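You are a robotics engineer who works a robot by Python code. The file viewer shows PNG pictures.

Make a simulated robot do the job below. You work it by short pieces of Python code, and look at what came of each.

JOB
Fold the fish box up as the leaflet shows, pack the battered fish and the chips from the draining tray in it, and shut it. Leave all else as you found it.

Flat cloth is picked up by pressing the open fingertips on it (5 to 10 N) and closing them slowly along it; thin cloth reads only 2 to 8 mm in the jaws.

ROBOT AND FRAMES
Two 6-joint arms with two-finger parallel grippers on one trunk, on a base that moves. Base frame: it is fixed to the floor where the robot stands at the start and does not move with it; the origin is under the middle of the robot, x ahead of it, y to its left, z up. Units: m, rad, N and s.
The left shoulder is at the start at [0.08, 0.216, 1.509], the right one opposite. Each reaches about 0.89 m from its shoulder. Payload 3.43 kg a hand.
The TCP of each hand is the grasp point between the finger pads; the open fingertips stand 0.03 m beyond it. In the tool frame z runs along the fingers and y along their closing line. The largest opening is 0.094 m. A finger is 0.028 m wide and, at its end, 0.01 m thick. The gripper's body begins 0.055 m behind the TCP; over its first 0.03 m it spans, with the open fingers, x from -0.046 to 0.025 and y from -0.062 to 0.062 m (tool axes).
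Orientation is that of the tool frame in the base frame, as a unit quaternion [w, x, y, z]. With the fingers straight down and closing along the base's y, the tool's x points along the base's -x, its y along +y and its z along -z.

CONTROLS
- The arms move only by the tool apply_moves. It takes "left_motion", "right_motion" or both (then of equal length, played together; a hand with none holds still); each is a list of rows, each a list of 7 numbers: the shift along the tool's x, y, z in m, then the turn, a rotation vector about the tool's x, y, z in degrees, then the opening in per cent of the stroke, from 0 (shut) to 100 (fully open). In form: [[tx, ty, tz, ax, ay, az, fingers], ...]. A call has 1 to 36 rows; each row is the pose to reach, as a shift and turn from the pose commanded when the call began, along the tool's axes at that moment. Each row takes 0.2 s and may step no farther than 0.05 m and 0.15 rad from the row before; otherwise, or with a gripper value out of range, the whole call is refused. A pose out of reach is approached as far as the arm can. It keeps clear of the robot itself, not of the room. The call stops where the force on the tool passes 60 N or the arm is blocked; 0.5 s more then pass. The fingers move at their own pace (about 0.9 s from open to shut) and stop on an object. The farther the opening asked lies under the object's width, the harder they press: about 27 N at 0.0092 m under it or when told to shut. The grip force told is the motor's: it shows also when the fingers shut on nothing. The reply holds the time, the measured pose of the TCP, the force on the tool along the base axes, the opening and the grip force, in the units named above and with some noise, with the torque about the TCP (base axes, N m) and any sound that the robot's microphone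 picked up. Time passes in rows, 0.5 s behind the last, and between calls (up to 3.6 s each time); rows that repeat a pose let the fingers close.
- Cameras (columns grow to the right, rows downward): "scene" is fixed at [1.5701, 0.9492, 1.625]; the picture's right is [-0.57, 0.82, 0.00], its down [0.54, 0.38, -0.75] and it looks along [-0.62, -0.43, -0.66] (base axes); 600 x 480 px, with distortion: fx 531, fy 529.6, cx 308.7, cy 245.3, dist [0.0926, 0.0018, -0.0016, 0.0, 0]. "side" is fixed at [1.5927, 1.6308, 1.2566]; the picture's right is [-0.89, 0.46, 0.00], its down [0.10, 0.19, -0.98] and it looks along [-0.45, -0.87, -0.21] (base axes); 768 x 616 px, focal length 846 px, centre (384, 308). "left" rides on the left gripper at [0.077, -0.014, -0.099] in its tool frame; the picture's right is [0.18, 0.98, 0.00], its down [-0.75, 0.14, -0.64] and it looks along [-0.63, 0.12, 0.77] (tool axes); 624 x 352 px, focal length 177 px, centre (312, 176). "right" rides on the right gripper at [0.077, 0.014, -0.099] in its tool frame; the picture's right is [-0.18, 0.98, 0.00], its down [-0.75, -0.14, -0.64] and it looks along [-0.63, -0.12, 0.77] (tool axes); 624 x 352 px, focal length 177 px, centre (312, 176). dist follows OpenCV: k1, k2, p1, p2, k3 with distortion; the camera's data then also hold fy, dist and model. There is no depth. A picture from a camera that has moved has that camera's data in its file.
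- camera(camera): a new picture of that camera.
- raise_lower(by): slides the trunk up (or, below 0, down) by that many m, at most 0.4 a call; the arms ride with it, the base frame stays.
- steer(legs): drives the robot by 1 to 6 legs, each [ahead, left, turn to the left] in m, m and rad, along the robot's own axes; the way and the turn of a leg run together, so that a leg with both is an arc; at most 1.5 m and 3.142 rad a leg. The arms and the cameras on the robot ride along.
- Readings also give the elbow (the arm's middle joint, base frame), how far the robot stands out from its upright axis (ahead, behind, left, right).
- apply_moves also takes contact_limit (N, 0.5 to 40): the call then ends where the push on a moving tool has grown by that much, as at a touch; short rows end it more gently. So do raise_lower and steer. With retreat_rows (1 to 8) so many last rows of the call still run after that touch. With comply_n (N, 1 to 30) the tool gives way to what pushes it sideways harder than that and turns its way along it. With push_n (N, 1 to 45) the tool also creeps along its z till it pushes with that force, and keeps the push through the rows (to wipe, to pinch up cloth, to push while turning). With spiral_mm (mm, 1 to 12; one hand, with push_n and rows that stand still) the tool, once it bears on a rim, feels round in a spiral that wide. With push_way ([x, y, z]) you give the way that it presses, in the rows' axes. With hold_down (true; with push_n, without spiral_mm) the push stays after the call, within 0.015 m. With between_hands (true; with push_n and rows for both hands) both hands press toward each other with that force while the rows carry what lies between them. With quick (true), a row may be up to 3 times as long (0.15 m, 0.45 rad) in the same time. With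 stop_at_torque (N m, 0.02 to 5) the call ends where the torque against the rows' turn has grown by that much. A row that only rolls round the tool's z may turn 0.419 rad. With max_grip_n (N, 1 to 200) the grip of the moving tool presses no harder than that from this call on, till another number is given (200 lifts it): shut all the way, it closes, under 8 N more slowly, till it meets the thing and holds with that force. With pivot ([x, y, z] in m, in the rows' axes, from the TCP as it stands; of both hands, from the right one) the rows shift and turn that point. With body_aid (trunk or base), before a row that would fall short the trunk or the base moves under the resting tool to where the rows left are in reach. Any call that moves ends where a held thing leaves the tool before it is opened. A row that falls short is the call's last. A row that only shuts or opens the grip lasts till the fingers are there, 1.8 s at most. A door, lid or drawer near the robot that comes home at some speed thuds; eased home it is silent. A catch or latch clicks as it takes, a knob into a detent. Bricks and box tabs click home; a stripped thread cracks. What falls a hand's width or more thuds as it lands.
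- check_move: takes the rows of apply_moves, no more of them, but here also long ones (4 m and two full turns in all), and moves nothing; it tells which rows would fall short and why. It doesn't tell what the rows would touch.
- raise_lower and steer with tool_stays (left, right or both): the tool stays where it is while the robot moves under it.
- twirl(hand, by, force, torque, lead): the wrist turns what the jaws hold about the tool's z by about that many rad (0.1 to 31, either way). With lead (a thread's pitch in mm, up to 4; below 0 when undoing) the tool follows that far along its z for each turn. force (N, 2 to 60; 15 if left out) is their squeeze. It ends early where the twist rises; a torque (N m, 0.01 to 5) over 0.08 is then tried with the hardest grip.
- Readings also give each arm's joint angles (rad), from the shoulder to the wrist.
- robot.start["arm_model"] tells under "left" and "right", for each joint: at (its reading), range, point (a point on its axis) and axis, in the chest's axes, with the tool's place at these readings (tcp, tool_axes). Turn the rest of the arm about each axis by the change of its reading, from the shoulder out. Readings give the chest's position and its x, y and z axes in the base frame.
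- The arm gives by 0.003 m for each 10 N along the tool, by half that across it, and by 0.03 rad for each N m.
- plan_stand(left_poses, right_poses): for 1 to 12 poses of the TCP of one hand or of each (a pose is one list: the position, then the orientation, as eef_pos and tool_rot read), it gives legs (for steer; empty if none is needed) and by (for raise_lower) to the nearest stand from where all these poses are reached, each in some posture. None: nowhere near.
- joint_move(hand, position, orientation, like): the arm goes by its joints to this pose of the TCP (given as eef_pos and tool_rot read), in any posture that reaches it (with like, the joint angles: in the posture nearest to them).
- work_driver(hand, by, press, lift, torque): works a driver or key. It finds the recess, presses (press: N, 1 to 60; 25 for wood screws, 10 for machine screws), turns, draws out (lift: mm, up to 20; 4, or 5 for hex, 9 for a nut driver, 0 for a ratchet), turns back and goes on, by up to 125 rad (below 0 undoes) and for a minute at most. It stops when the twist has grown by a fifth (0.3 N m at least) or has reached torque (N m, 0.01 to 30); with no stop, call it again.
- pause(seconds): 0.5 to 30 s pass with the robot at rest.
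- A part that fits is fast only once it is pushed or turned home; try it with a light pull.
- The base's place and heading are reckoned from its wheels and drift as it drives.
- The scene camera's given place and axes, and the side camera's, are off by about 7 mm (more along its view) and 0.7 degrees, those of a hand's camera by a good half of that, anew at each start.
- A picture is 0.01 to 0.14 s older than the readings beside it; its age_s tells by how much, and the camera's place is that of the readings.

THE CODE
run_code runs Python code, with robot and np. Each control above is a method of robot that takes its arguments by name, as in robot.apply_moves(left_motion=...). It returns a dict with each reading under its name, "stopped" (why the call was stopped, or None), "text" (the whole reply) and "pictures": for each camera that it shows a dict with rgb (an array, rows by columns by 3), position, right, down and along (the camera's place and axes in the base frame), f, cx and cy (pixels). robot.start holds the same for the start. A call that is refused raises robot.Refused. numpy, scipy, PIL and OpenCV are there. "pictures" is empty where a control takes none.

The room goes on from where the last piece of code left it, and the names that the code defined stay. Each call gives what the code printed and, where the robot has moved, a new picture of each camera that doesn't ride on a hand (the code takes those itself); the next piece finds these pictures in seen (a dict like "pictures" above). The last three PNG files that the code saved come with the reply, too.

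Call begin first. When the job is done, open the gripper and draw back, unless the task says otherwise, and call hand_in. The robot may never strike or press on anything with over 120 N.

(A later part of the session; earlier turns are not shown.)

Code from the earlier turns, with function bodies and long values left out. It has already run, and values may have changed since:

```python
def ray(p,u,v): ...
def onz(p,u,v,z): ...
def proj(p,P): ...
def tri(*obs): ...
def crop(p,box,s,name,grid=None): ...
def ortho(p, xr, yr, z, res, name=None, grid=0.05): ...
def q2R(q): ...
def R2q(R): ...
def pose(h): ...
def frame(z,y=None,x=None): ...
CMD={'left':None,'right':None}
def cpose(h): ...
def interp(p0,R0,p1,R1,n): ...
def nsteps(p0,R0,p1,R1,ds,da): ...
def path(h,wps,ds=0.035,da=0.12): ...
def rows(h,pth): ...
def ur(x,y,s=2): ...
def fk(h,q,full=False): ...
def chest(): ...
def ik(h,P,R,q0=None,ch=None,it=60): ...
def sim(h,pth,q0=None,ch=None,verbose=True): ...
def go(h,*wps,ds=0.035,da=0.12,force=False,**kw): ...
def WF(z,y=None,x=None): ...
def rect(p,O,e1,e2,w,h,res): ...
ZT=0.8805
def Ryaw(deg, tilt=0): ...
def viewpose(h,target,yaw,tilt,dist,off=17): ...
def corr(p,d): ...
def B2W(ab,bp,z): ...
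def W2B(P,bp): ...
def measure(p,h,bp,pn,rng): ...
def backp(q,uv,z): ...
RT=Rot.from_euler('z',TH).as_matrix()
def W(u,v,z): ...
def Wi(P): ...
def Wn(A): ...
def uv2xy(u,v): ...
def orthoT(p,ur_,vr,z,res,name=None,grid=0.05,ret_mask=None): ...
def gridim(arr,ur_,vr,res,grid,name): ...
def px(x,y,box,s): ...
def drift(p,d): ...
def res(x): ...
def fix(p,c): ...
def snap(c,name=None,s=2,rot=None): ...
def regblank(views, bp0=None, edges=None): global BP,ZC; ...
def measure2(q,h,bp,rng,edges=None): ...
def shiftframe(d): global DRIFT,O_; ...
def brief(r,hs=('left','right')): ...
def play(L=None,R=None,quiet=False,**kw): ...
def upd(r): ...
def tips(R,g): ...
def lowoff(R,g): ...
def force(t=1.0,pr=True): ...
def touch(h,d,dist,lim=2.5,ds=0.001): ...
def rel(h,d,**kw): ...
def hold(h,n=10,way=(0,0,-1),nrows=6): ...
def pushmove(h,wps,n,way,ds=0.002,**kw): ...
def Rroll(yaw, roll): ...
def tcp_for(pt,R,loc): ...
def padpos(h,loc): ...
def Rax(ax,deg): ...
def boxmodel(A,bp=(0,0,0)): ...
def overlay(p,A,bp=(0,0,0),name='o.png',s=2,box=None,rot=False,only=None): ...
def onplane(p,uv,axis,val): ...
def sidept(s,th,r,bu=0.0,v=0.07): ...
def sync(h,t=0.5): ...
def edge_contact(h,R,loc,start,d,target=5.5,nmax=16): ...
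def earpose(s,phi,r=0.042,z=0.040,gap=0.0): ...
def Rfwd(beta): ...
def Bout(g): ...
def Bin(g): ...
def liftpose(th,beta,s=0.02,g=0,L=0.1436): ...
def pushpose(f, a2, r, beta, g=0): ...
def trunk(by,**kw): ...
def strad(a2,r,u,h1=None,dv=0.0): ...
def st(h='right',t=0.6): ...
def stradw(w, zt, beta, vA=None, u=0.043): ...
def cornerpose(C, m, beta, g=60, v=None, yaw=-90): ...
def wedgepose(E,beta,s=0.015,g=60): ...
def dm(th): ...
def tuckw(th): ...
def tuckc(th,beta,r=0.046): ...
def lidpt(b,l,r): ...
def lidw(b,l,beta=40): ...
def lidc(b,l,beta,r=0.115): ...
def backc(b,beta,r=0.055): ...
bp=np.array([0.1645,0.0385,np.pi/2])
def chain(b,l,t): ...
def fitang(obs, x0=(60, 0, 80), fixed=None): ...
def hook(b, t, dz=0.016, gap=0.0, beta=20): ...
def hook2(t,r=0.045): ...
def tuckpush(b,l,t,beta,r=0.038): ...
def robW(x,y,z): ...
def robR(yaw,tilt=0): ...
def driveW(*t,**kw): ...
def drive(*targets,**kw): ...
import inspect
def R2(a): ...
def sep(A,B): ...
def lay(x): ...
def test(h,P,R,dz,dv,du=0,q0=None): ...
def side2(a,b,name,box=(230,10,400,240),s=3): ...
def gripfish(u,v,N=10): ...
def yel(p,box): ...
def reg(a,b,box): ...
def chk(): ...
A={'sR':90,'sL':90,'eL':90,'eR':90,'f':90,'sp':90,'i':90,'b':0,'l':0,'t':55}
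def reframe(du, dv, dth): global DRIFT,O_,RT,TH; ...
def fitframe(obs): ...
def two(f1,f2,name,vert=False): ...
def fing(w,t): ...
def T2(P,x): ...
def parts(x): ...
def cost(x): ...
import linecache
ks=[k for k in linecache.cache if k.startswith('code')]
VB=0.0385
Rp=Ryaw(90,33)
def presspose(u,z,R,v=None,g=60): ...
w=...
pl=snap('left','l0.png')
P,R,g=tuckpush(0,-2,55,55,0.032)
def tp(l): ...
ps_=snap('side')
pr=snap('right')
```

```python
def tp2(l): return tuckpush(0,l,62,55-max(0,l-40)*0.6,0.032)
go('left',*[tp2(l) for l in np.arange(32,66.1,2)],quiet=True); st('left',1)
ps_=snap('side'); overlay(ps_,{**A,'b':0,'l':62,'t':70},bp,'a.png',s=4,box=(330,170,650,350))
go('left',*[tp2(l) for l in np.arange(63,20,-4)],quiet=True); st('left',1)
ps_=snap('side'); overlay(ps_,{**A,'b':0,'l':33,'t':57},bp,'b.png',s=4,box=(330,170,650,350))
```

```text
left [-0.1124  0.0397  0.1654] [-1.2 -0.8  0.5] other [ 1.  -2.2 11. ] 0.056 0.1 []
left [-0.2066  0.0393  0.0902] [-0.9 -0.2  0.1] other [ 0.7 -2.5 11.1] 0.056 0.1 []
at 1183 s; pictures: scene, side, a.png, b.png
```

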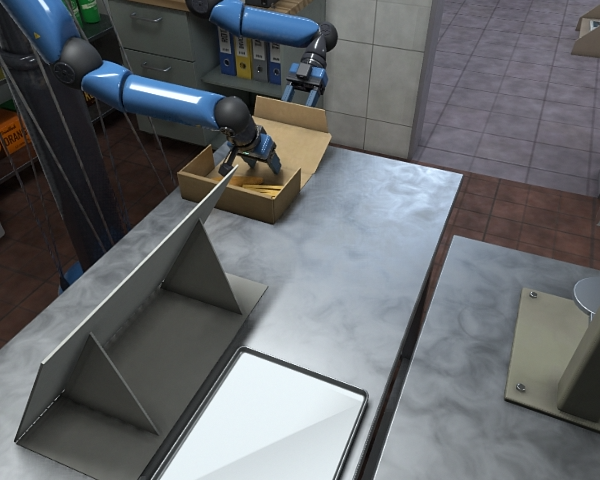

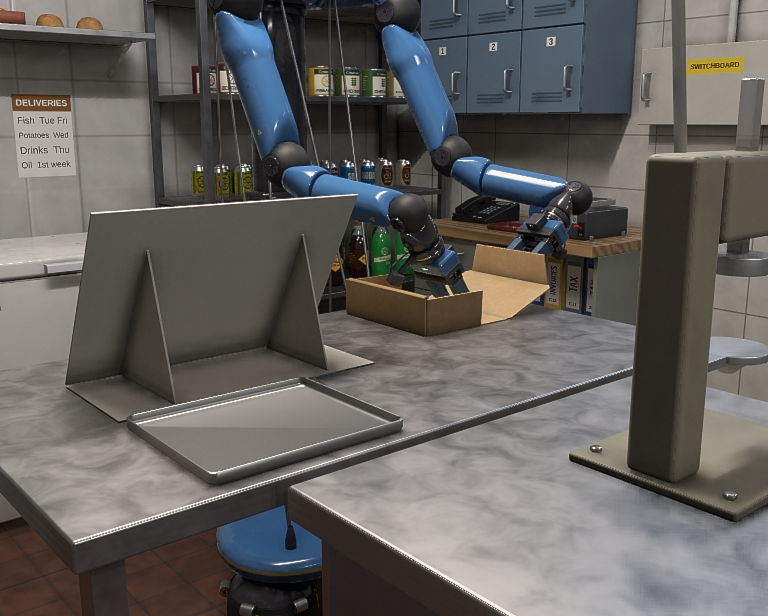

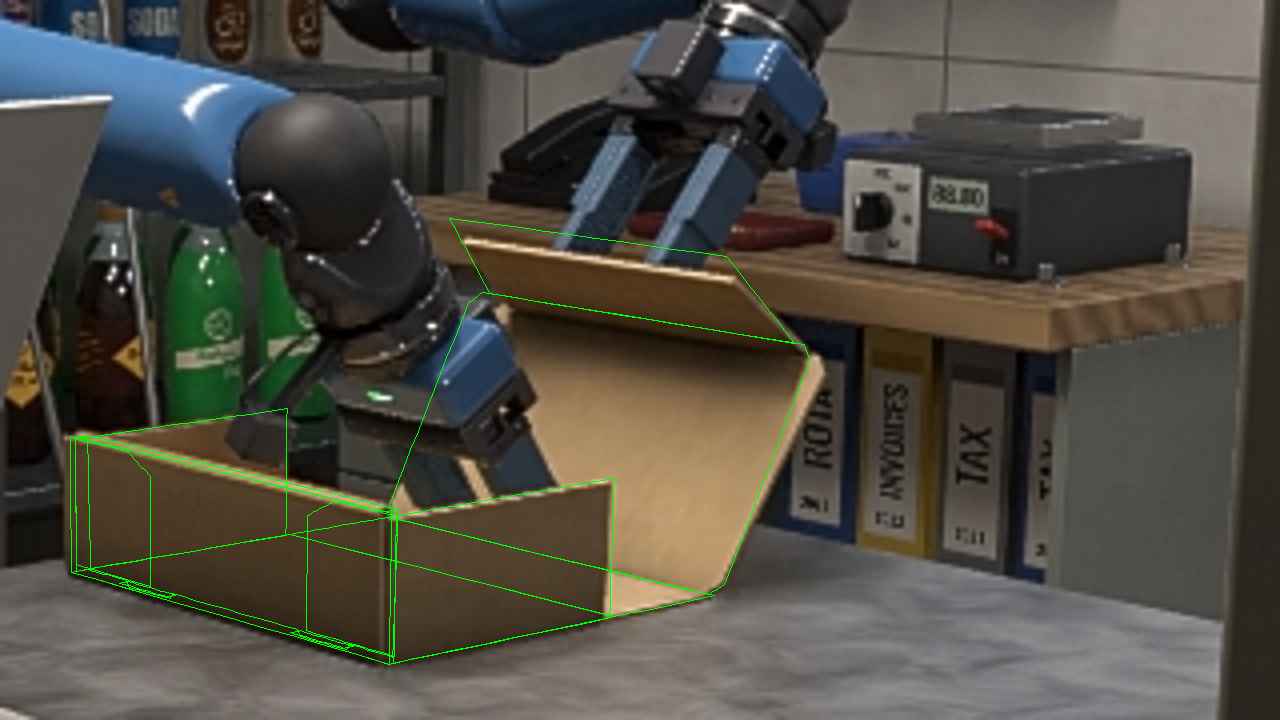

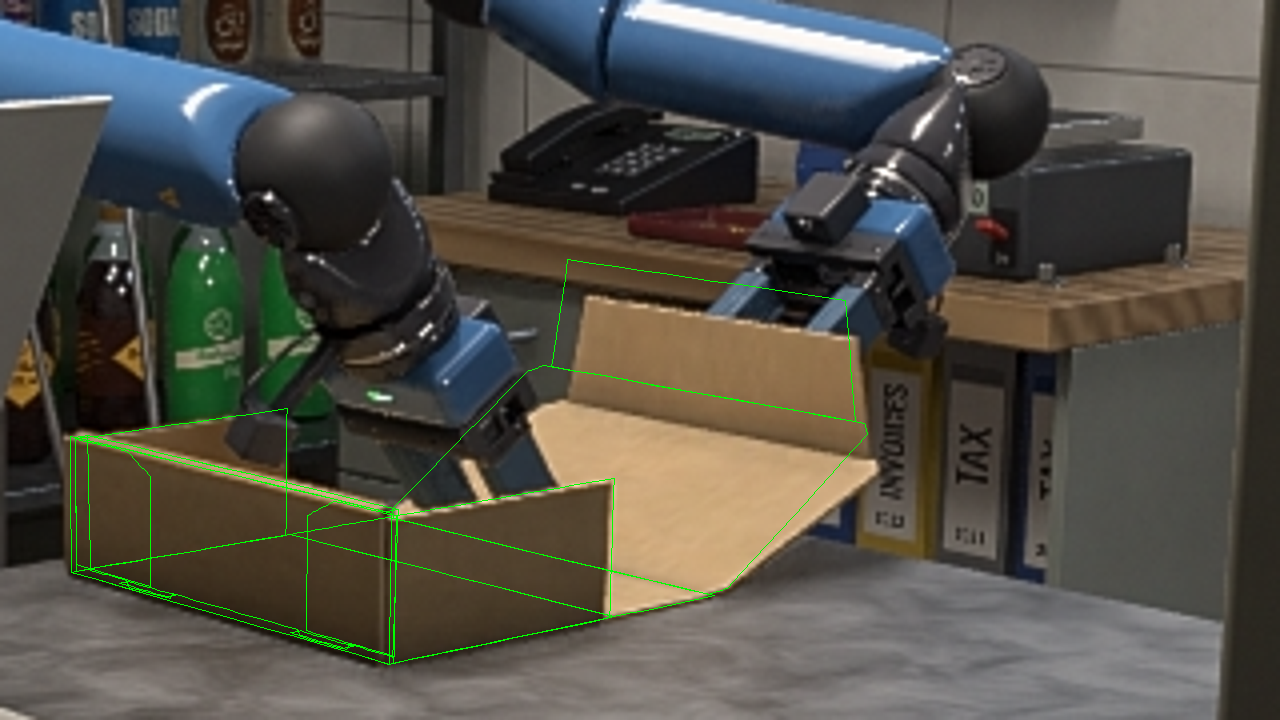

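```python
rel('left',(-0.03,0,-0.01),ds=0.006,quiet=True); st('left',1)
ps_=snap('side'); overlay(ps_,{**A,'b':0,'l':24,'t':60},bp,'b.png',s=4,box=(330,170,650,350))
pl=snap('left'); overlay(pl,{**A,'b':0,'l':24,'t':60},bp,'o.png',rot=True,only=('l','t'))
```

```text
left [-0.238  0.04   0.078] [-0.3 -0.1  0. ] other [ 0.5 -2.7 11.5] 0.056 0.0 []
at 1186 s; pictures: scene, side, b.png, o.png
```

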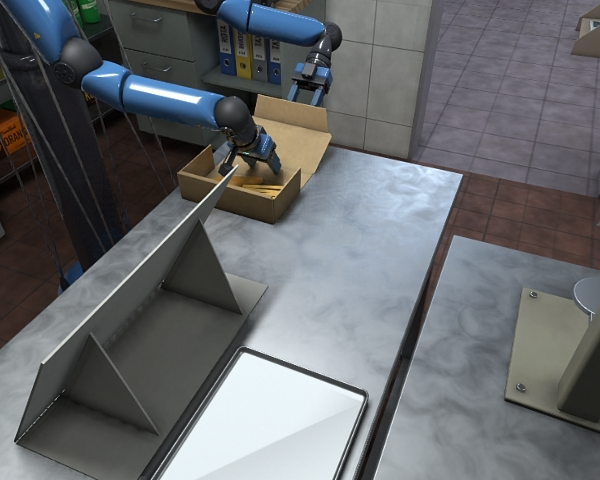

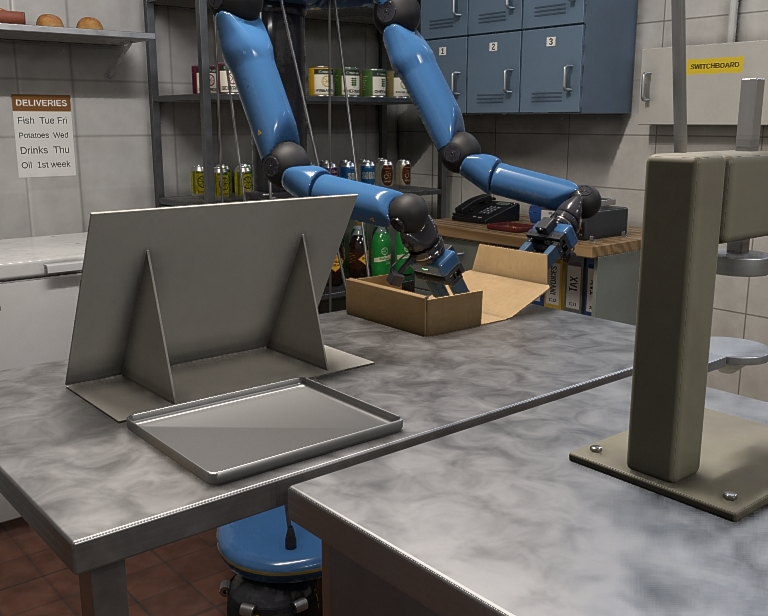

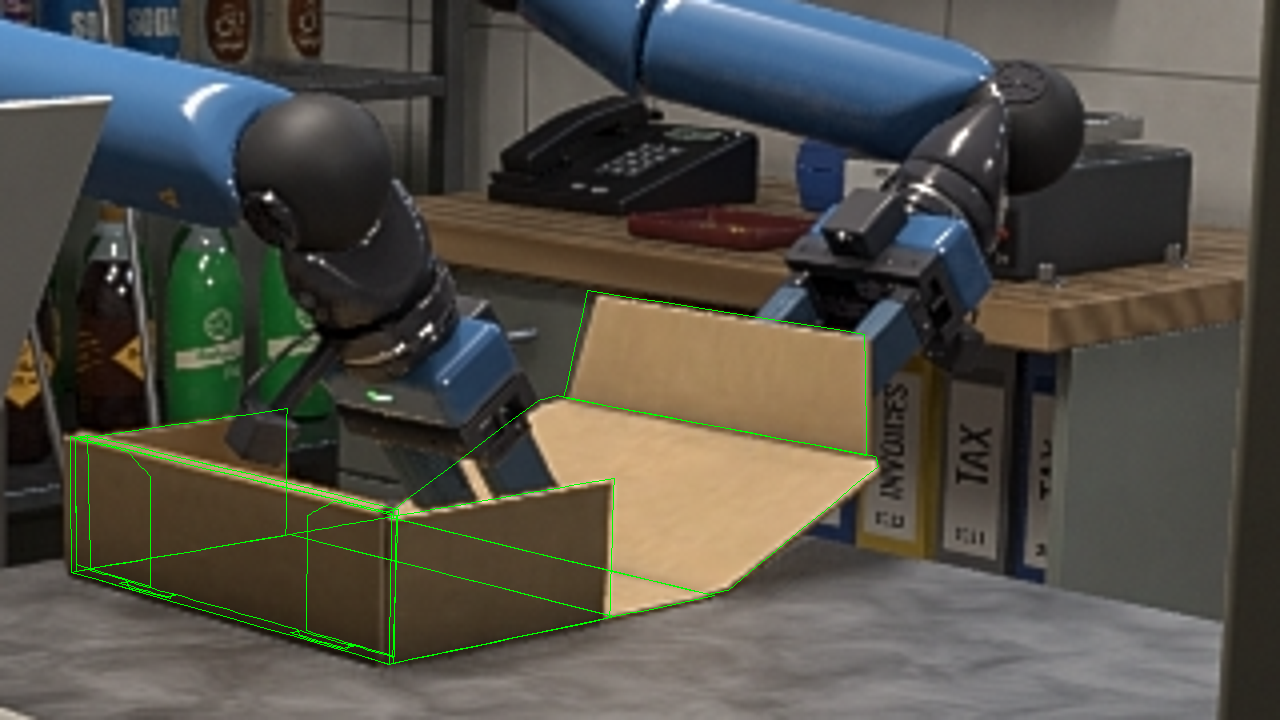

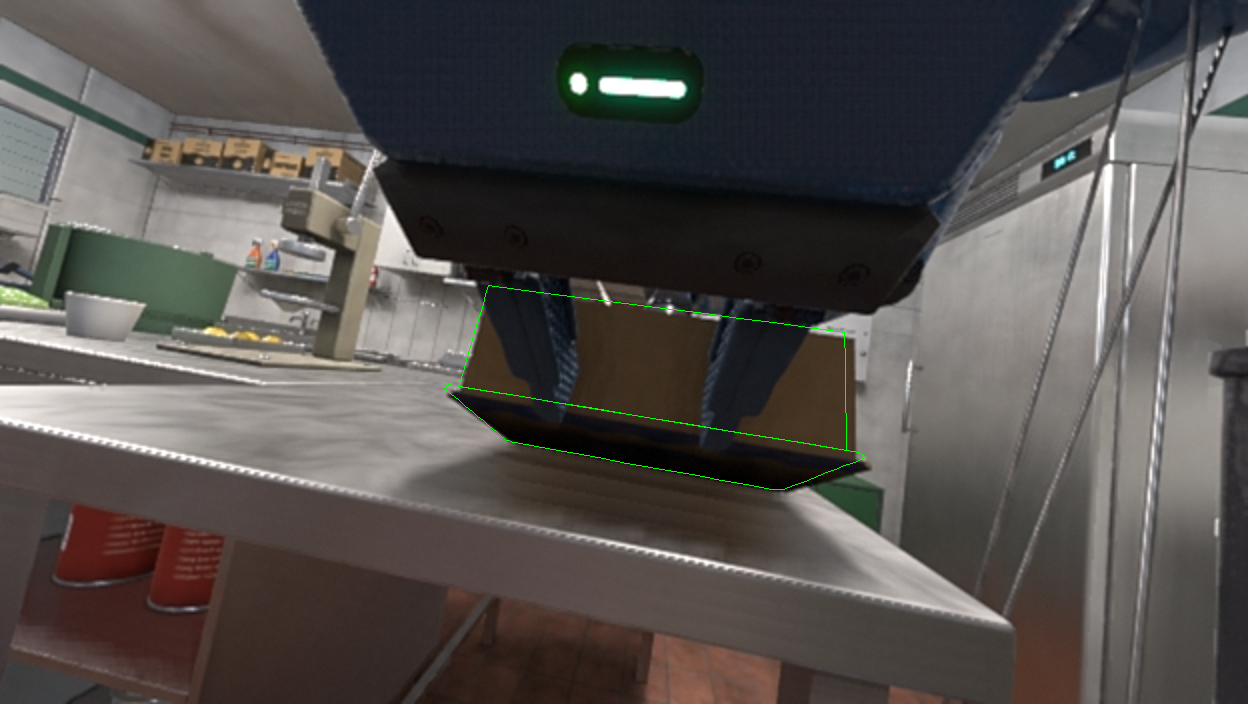

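```python
P,R,g=lidc(0,17,55,0.116)
go('left',(P+RT@np.array([-0.045,0,0.003]),R,g),(P,R,g),ds=0.008,quiet=True); st('left')
def lc(l,b=0): return lidc(b,l,55-max(0,l-55)*0.3,0.116)
go('left',*[lc(l) for l in np.arange(19,61.1,2)],quiet=True); st('left')
ps_=snap('side'); overlay(ps_,{**A,'b':0,'l':61,'t':57},bp,'a.png',s=4,box=(330,170,650,350))
go('left',*[lc(l) for l in np.arange(63,79.1,2)],quiet=True); st('left')
ps_=snap('side'); overlay(ps_,{**A,'b':0,'l':79,'t':57},bp,'b.png',s=4,box=(330,170,650,350))
```

```text
left [-0.1903  0.0401  0.0348] [ 0.1 -0.1  0.1] other [ 0.5 -2.3 11. ] 0.056 0.1 []
left [-0.1403  0.0403  0.1061] [-1.   0.4 -0.8] other [ 0.8 -2.6 11.6] 0.056 0.0 []
left [-0.1052  0.0406  0.122 ] [-1.2  0.  -0. ] other [ 0.4 -2.4 11.2] 0.056 0.0 []
at 1197 s; pictures: scene, side, a.png, b.png
```

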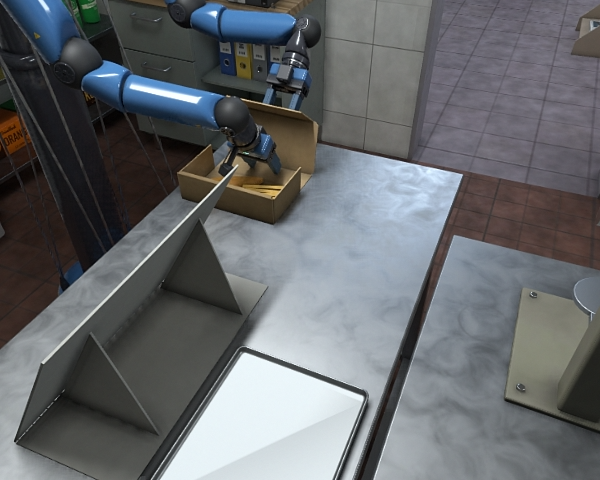

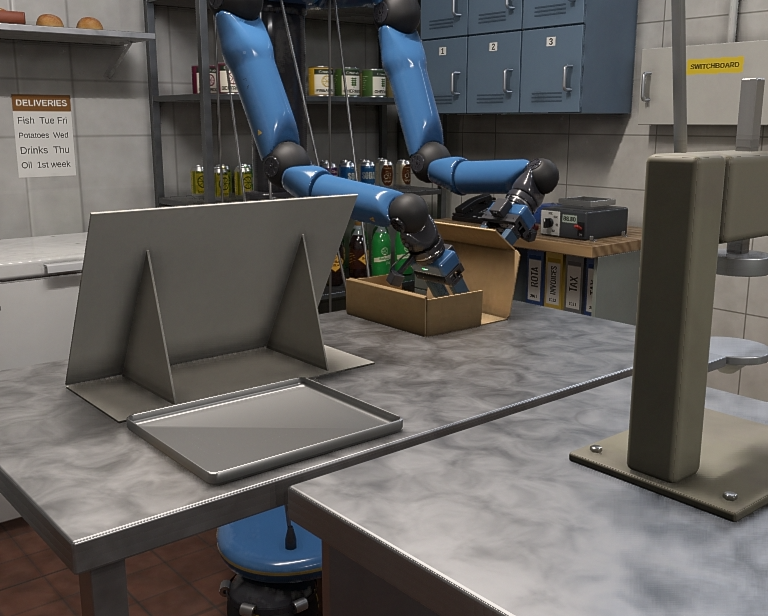

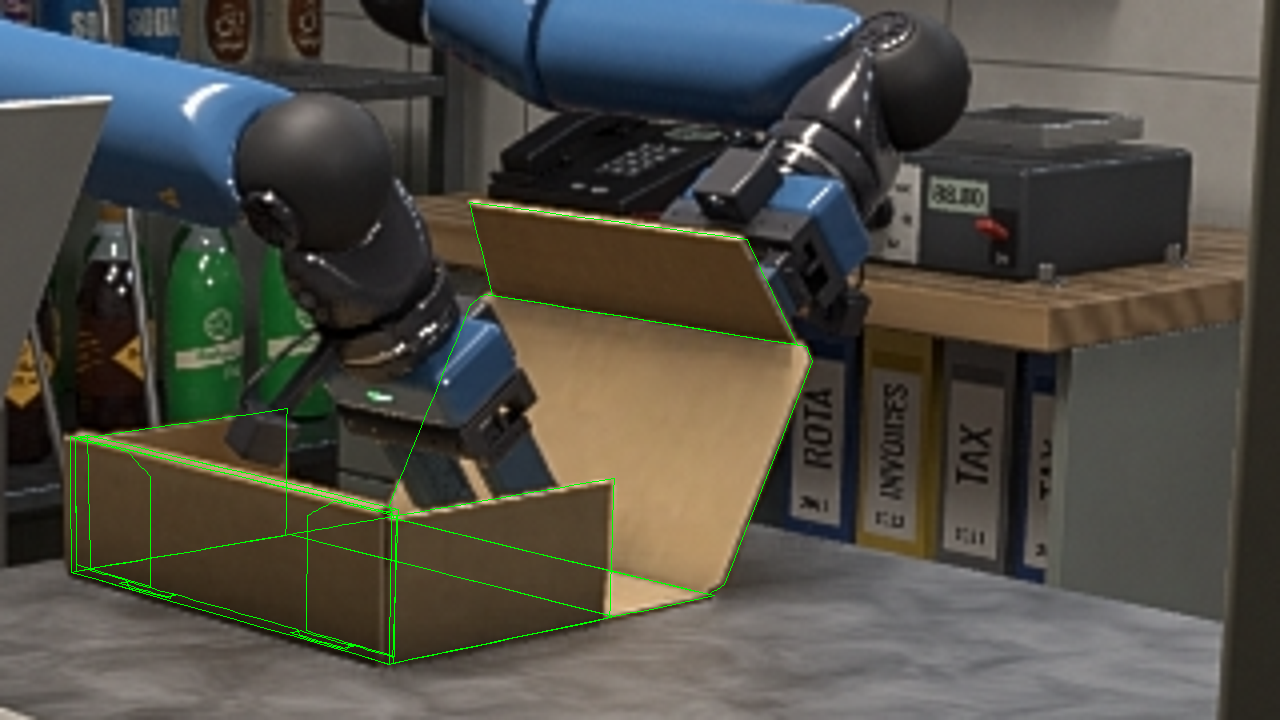

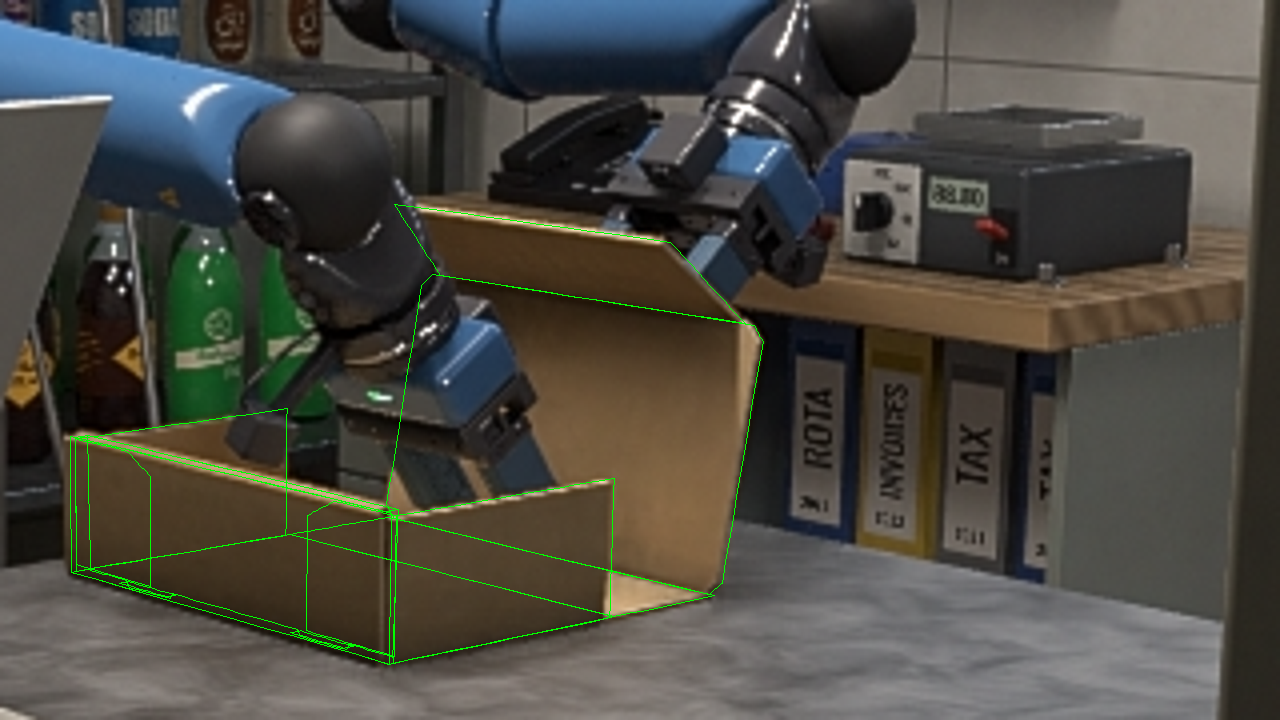

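```python
go('left',*[lc(l) for l in np.arange(81,87.1,2)],quiet=True); st('left',3)
go('left',*[lc(l) for l in np.arange(83,38,-4)],quiet=True); st('left')
ps_=snap('side'); overlay(ps_,{**A,'b':0,'l':50,'t':57},bp,'a.png',s=4,box=(330,170,650,350))
CMD['right']=None
rel('right',(0.004,0,0.02),ds=0.004,quiet=True); sync('right')
go('right',presspose(0.0,0.07,Rp),presspose(0.04,0.11,Ryaw(90,25)),(W(0.20,0.0,0.15),Ryaw(60,10),60),(W(0.27,-0.03,0.135),Ryaw(0,0),60),ds=0.02,quiet=True); st('right')
pr=snap('right'); overlay(pr,{**A,'b':0,'l':50,'t':57},bp,'o.png',rot=True)
```

```text
left [-0.0876  0.0397  0.1265] [-1.1 -0.   0.1] other [ 0.8 -2.2 11.3] 0.056 0.0 []
left [-0.1714  0.0392  0.0733] [-0.1  0.3  0. ] other [ 0.8 -2.1 11.2] 0.056 0.0 []
right [ 0.2703 -0.0294  0.1358] [ 0.3 -0.   0.2] other [ 0.1  0.1 -0.2] 0.0561 0.1 []
at 1213 s; pictures: scene, side, a.png, o.png
```

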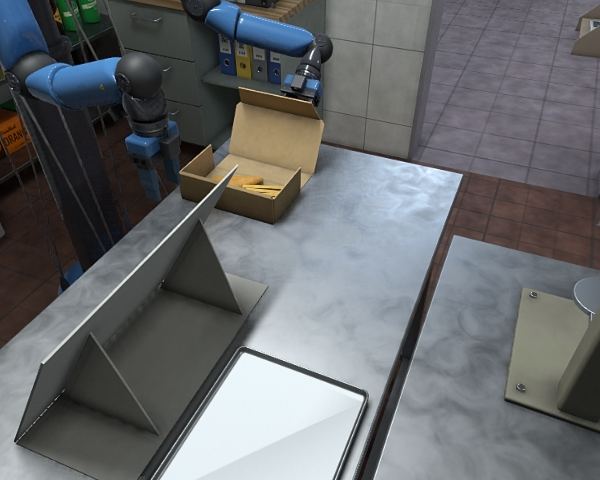

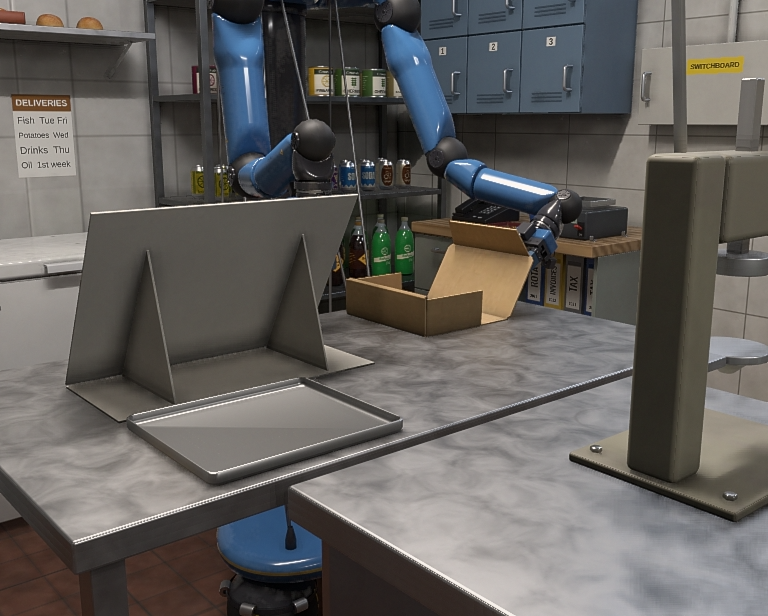

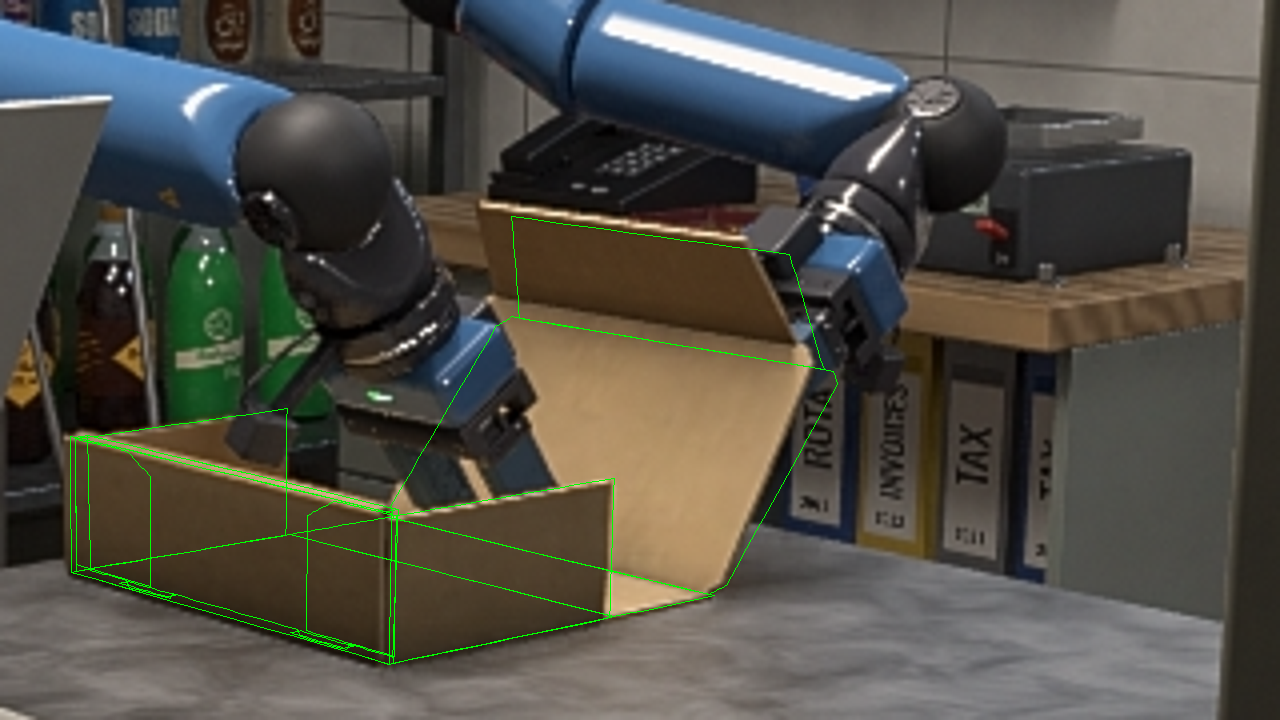

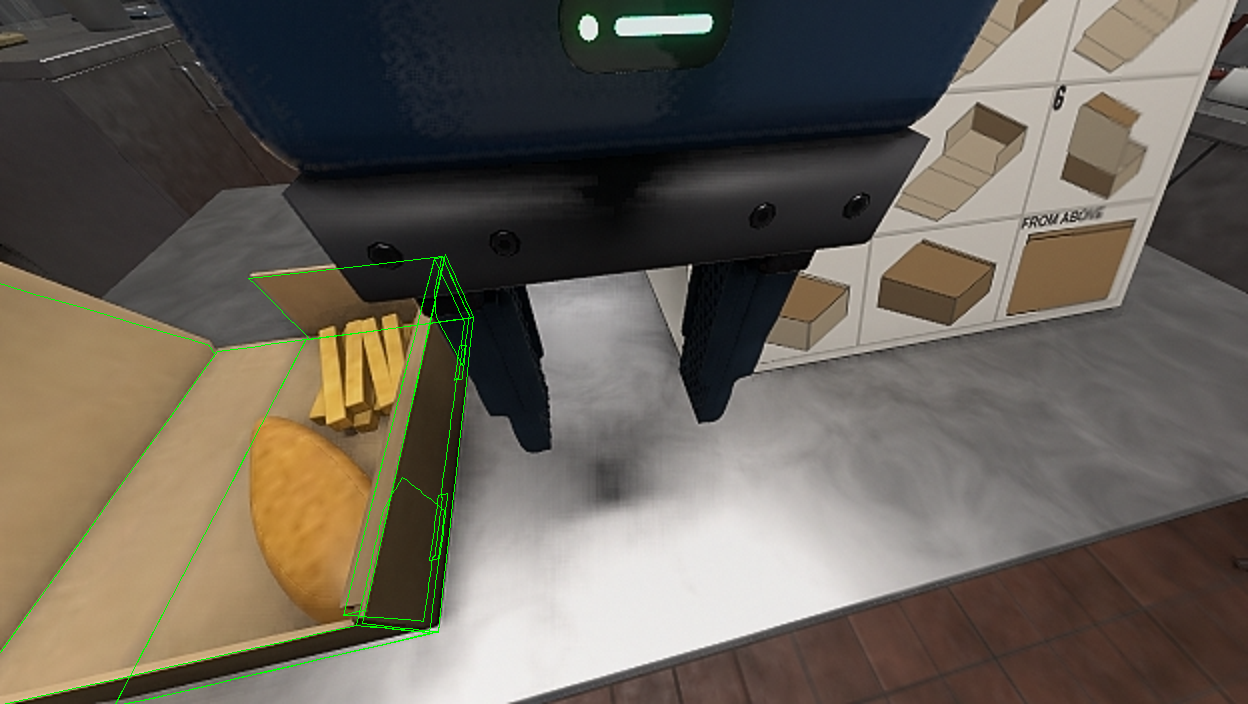

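```python
def hk(b,l=None,r=0.095):
    l=60+min(7,b*0.4) if l is None else l
    return lidc(b,l,max(15,52-b*0.42),r)
w=[hk(b) for b in np.arange(0,90.1,2)]
sim('left',path('left',[hk(0,52)]+w))
go('left',hk(0,52),ds=0.01,quiet=True)
go('left',*w[:23],ds=0.008,quiet=True); st('left')
ps_=snap('side'); overlay(ps_,{**A,'b':44,'l':67,'t':57},bp,'a.png',s=4,box=(330,170,650,350))
go('left',*w[23:40],ds=0.008,quiet=True); st('left')
ps_=snap('side'); overlay(ps_,{**A,'b':78,'l':67,'t':57},bp,'b.png',s=4,box=(330,170,650,350))
pr=snap('right'); overlay(pr,{**A,'b':78,'l':67,'t':57},bp,'o.png',rot=True)
```

```text
left sim worst 0.0001 margins [1.34 1.36 0.96 1.97 0.3  1.21] bad [] 0 of 47 q [-0.53  0.41  0.    1.37  0.23 -1.65 -1.01]
left [-0.0265  0.0398  0.1551] [-0.7  0.2  0.3] other [-0.2  0.3 -0. ] 0.0561 0.3 []
left [0.0607 0.0398 0.1491] [-0.4 -0.2 -0.1] other [-0.1  0.4  0. ] 0.056 0.0 []
at 1225 s; pictures: scene, side, a.png, b.png, o.png
```

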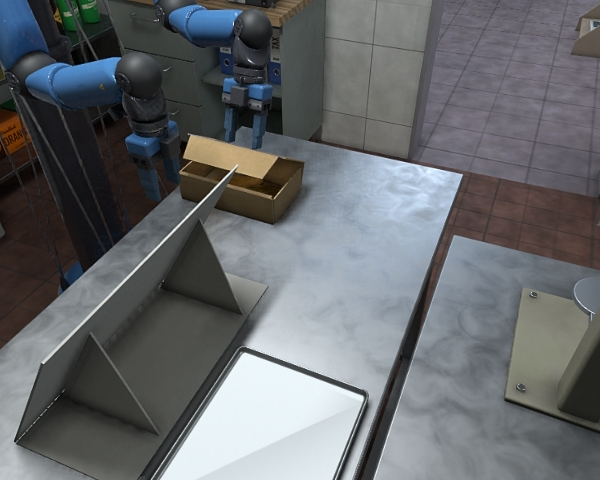

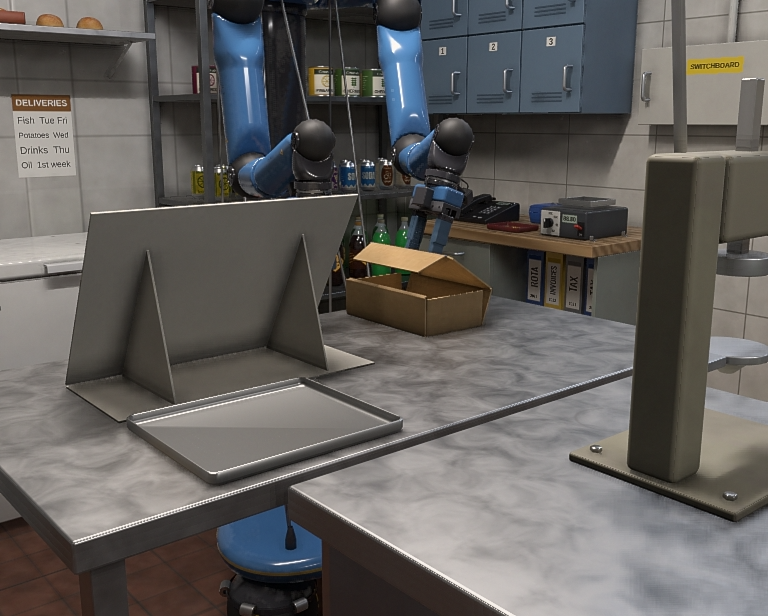

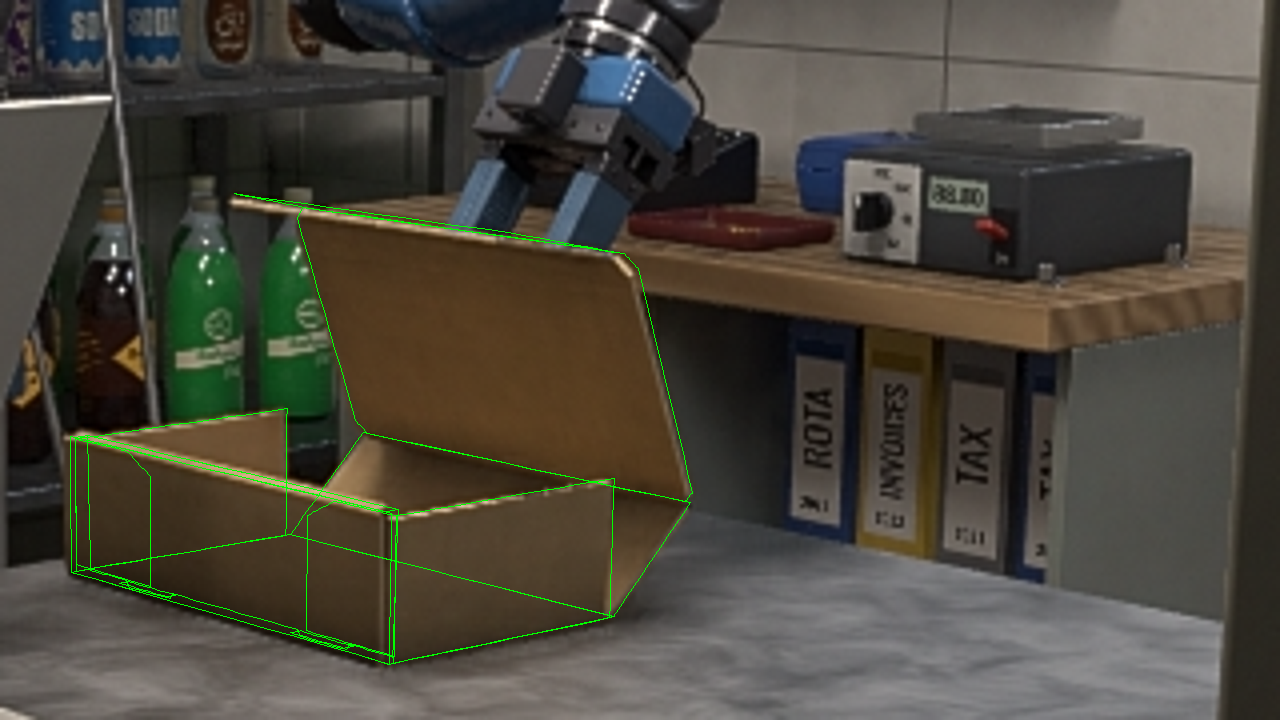

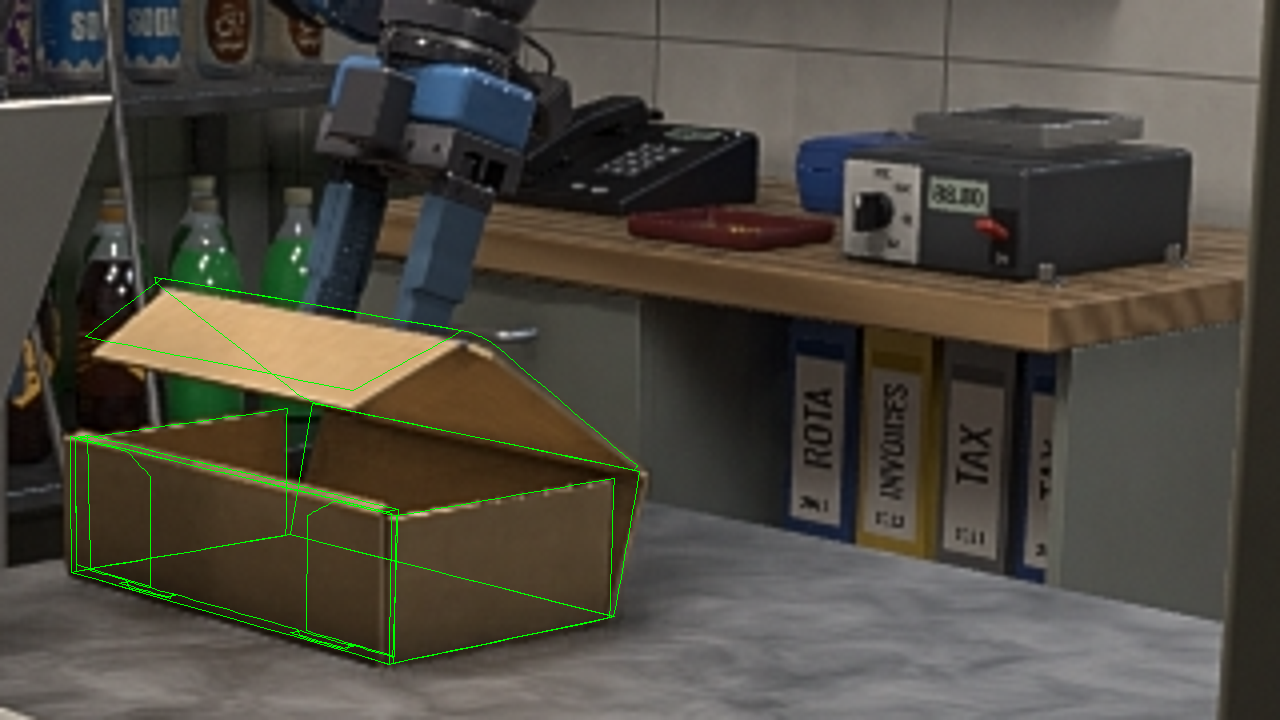

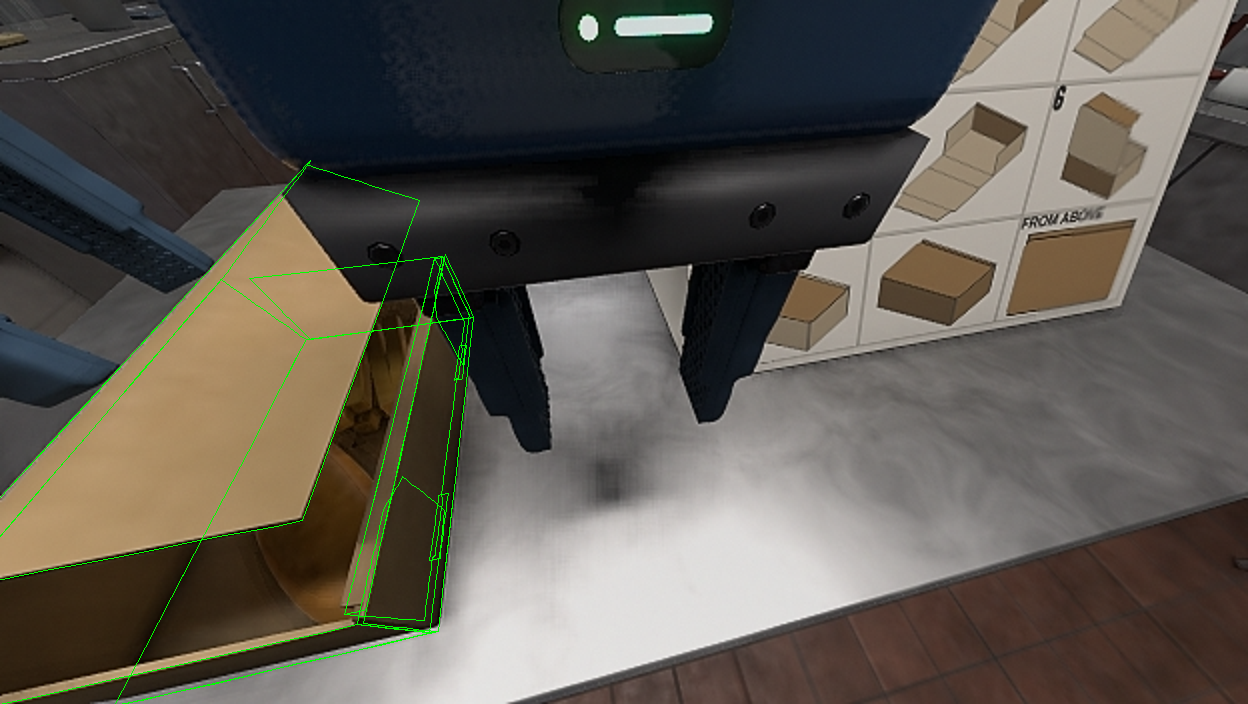

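```python
BX=(330,170,650,350)
w=[lidc(78+s*14,67+s*5,19.2-s*8,0.095+s*0.003) for s in np.linspace(0,1,11)[1:]]
go('left',*w,ds=0.004,quiet=True); st('left',2)
ps_=snap('side'); overlay(ps_,{**A,'b':90,'l':74,'t':57},bp,'b.png',s=4,box=BX)
pr=snap('right'); overlay(pr,{**A,'b':90,'l':74,'t':57},bp,'o.png',rot=True)
pl=snap('left'); overlay(pl,{**A,'b':90,'l':74,'t':57},bp,'a.png',rot=True)
```

```text
left [0.0998 0.0392 0.1271] [-0.   0.   0.2] other [ 0.3  0.1 -0.1] 0.056 0.1 []
at 1231 s; pictures: scene, side, b.png, o.png, a.png
```

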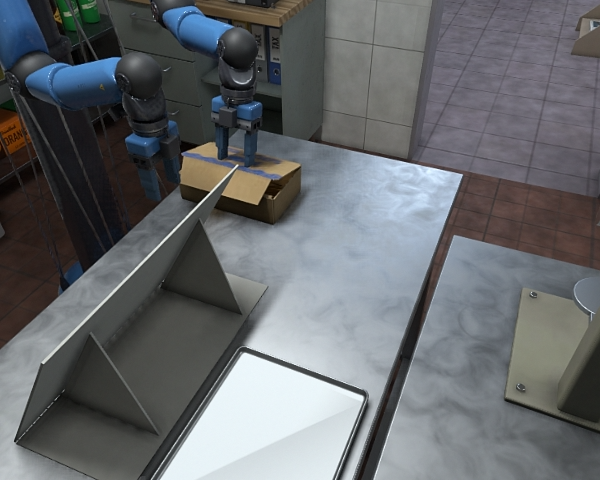

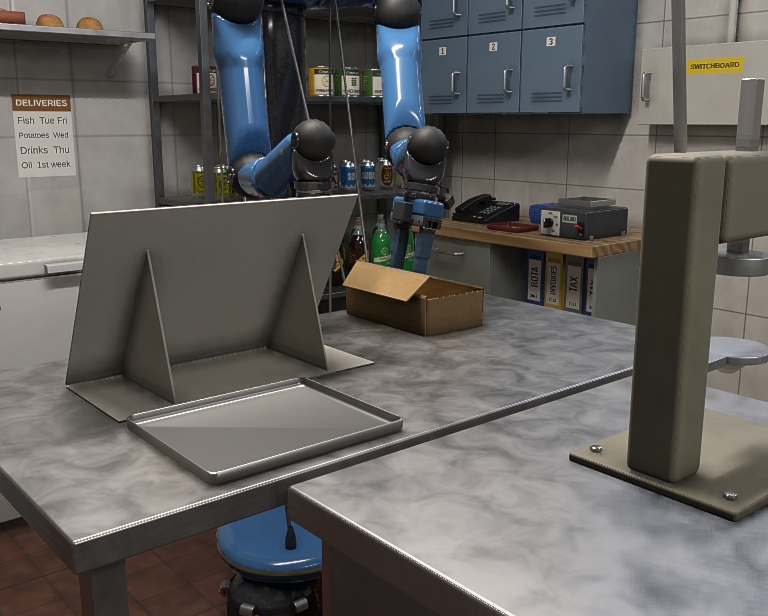

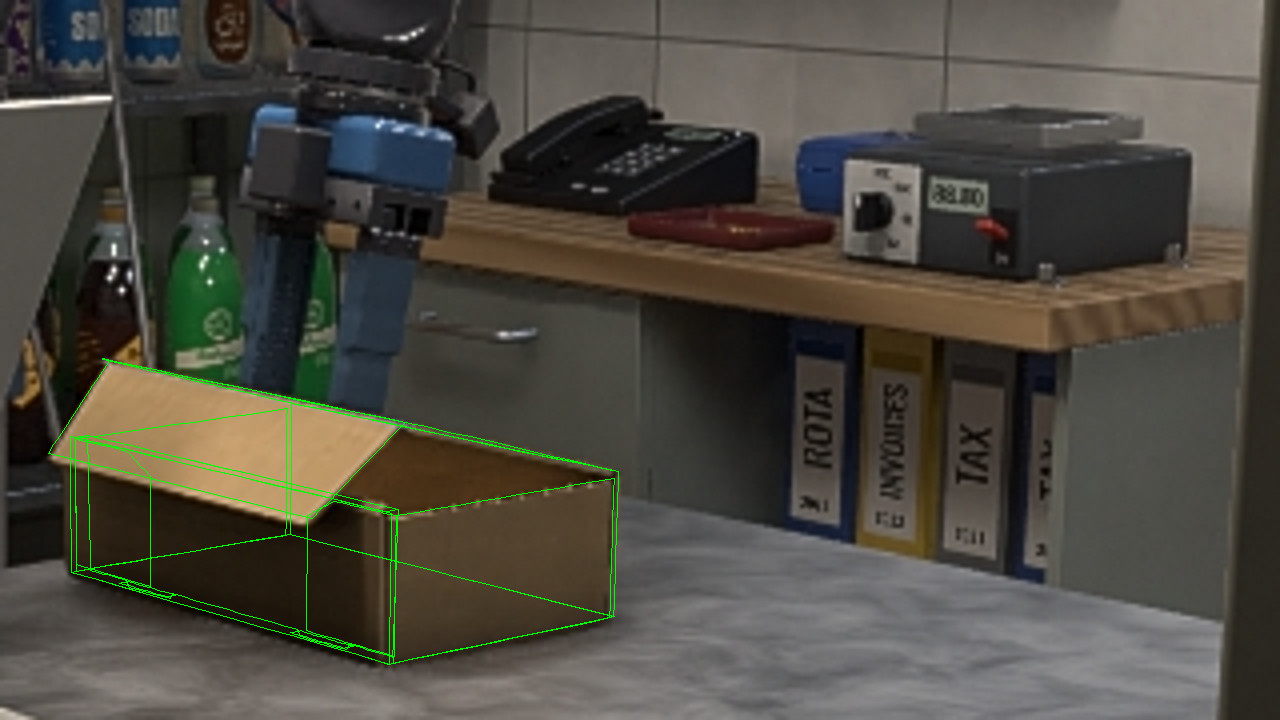

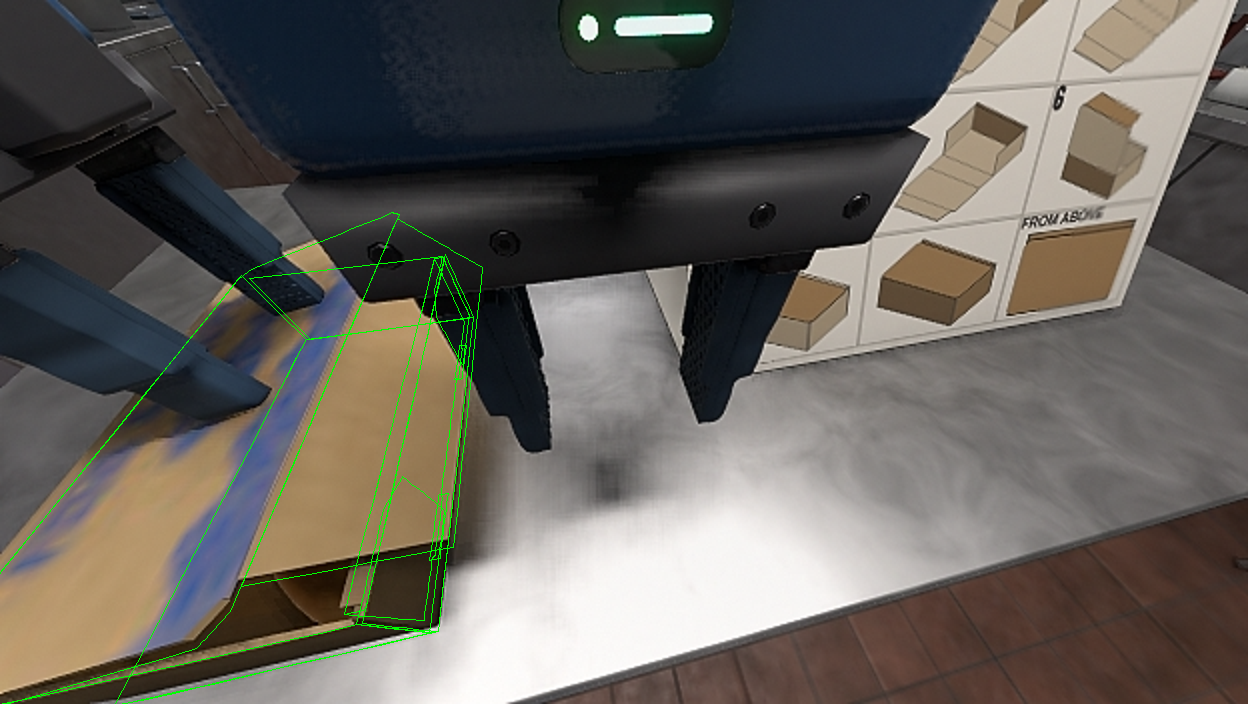

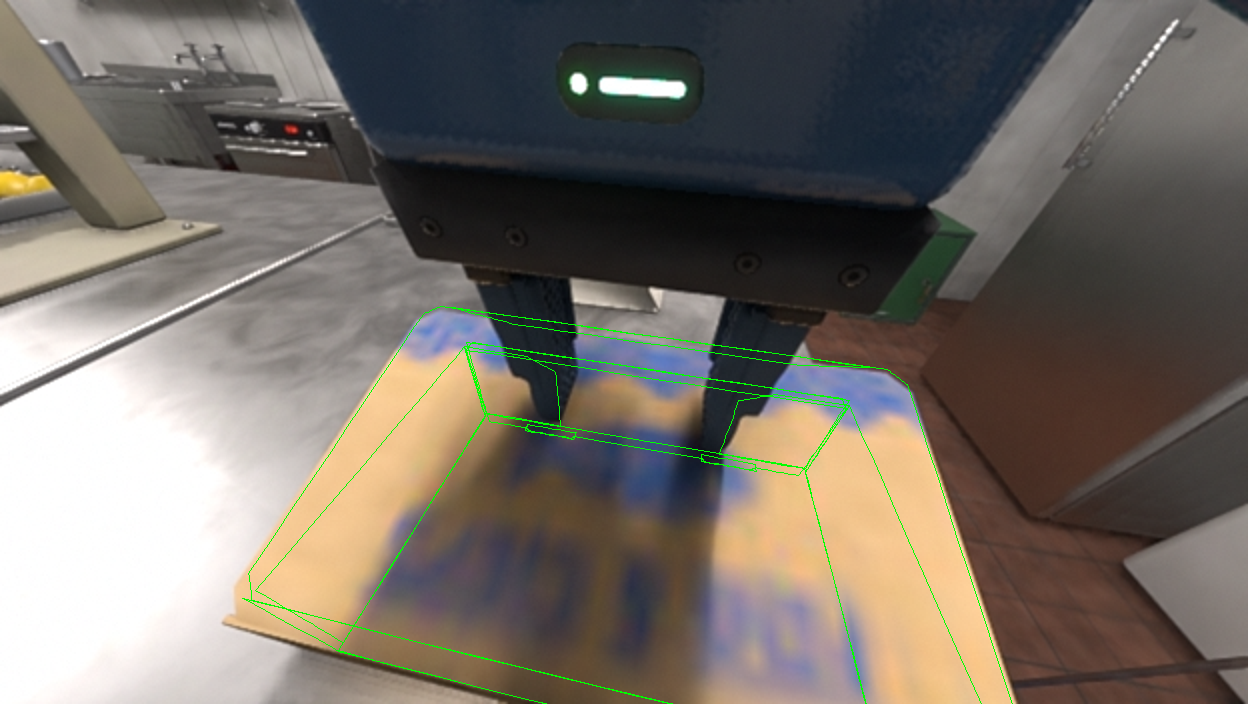

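```python
rel('left',(0.003,0,0.001),ds=0.001,quiet=True); st('left',2)
pl=snap('left'); overlay(pl,{**A,'b':90,'l':74,'t':57},bp,'a.png',rot=True,only=('l','b'))
import time; t0=time.time()
for k in range(8): F=force(30,False)
print(F, time.time()-t0)
ps_=snap('side'); overlay(ps_,{**A,'b':90,'l':74,'t':57},bp,'b.png',s=4,box=BX)
```

```text
left [0.1032 0.0405 0.1293] [-0.1  0.1  0.3] other [-0.1  0.   0.1] 0.0562 0.1 []
{'left': array([ 0.13  , -0.0104,  0.37  ]), 'right': array([ 0.0166, -0.0229, -0.03  ])} 317.47962760925293
at 1474 s; pictures: scene, side, a.png, b.png
```

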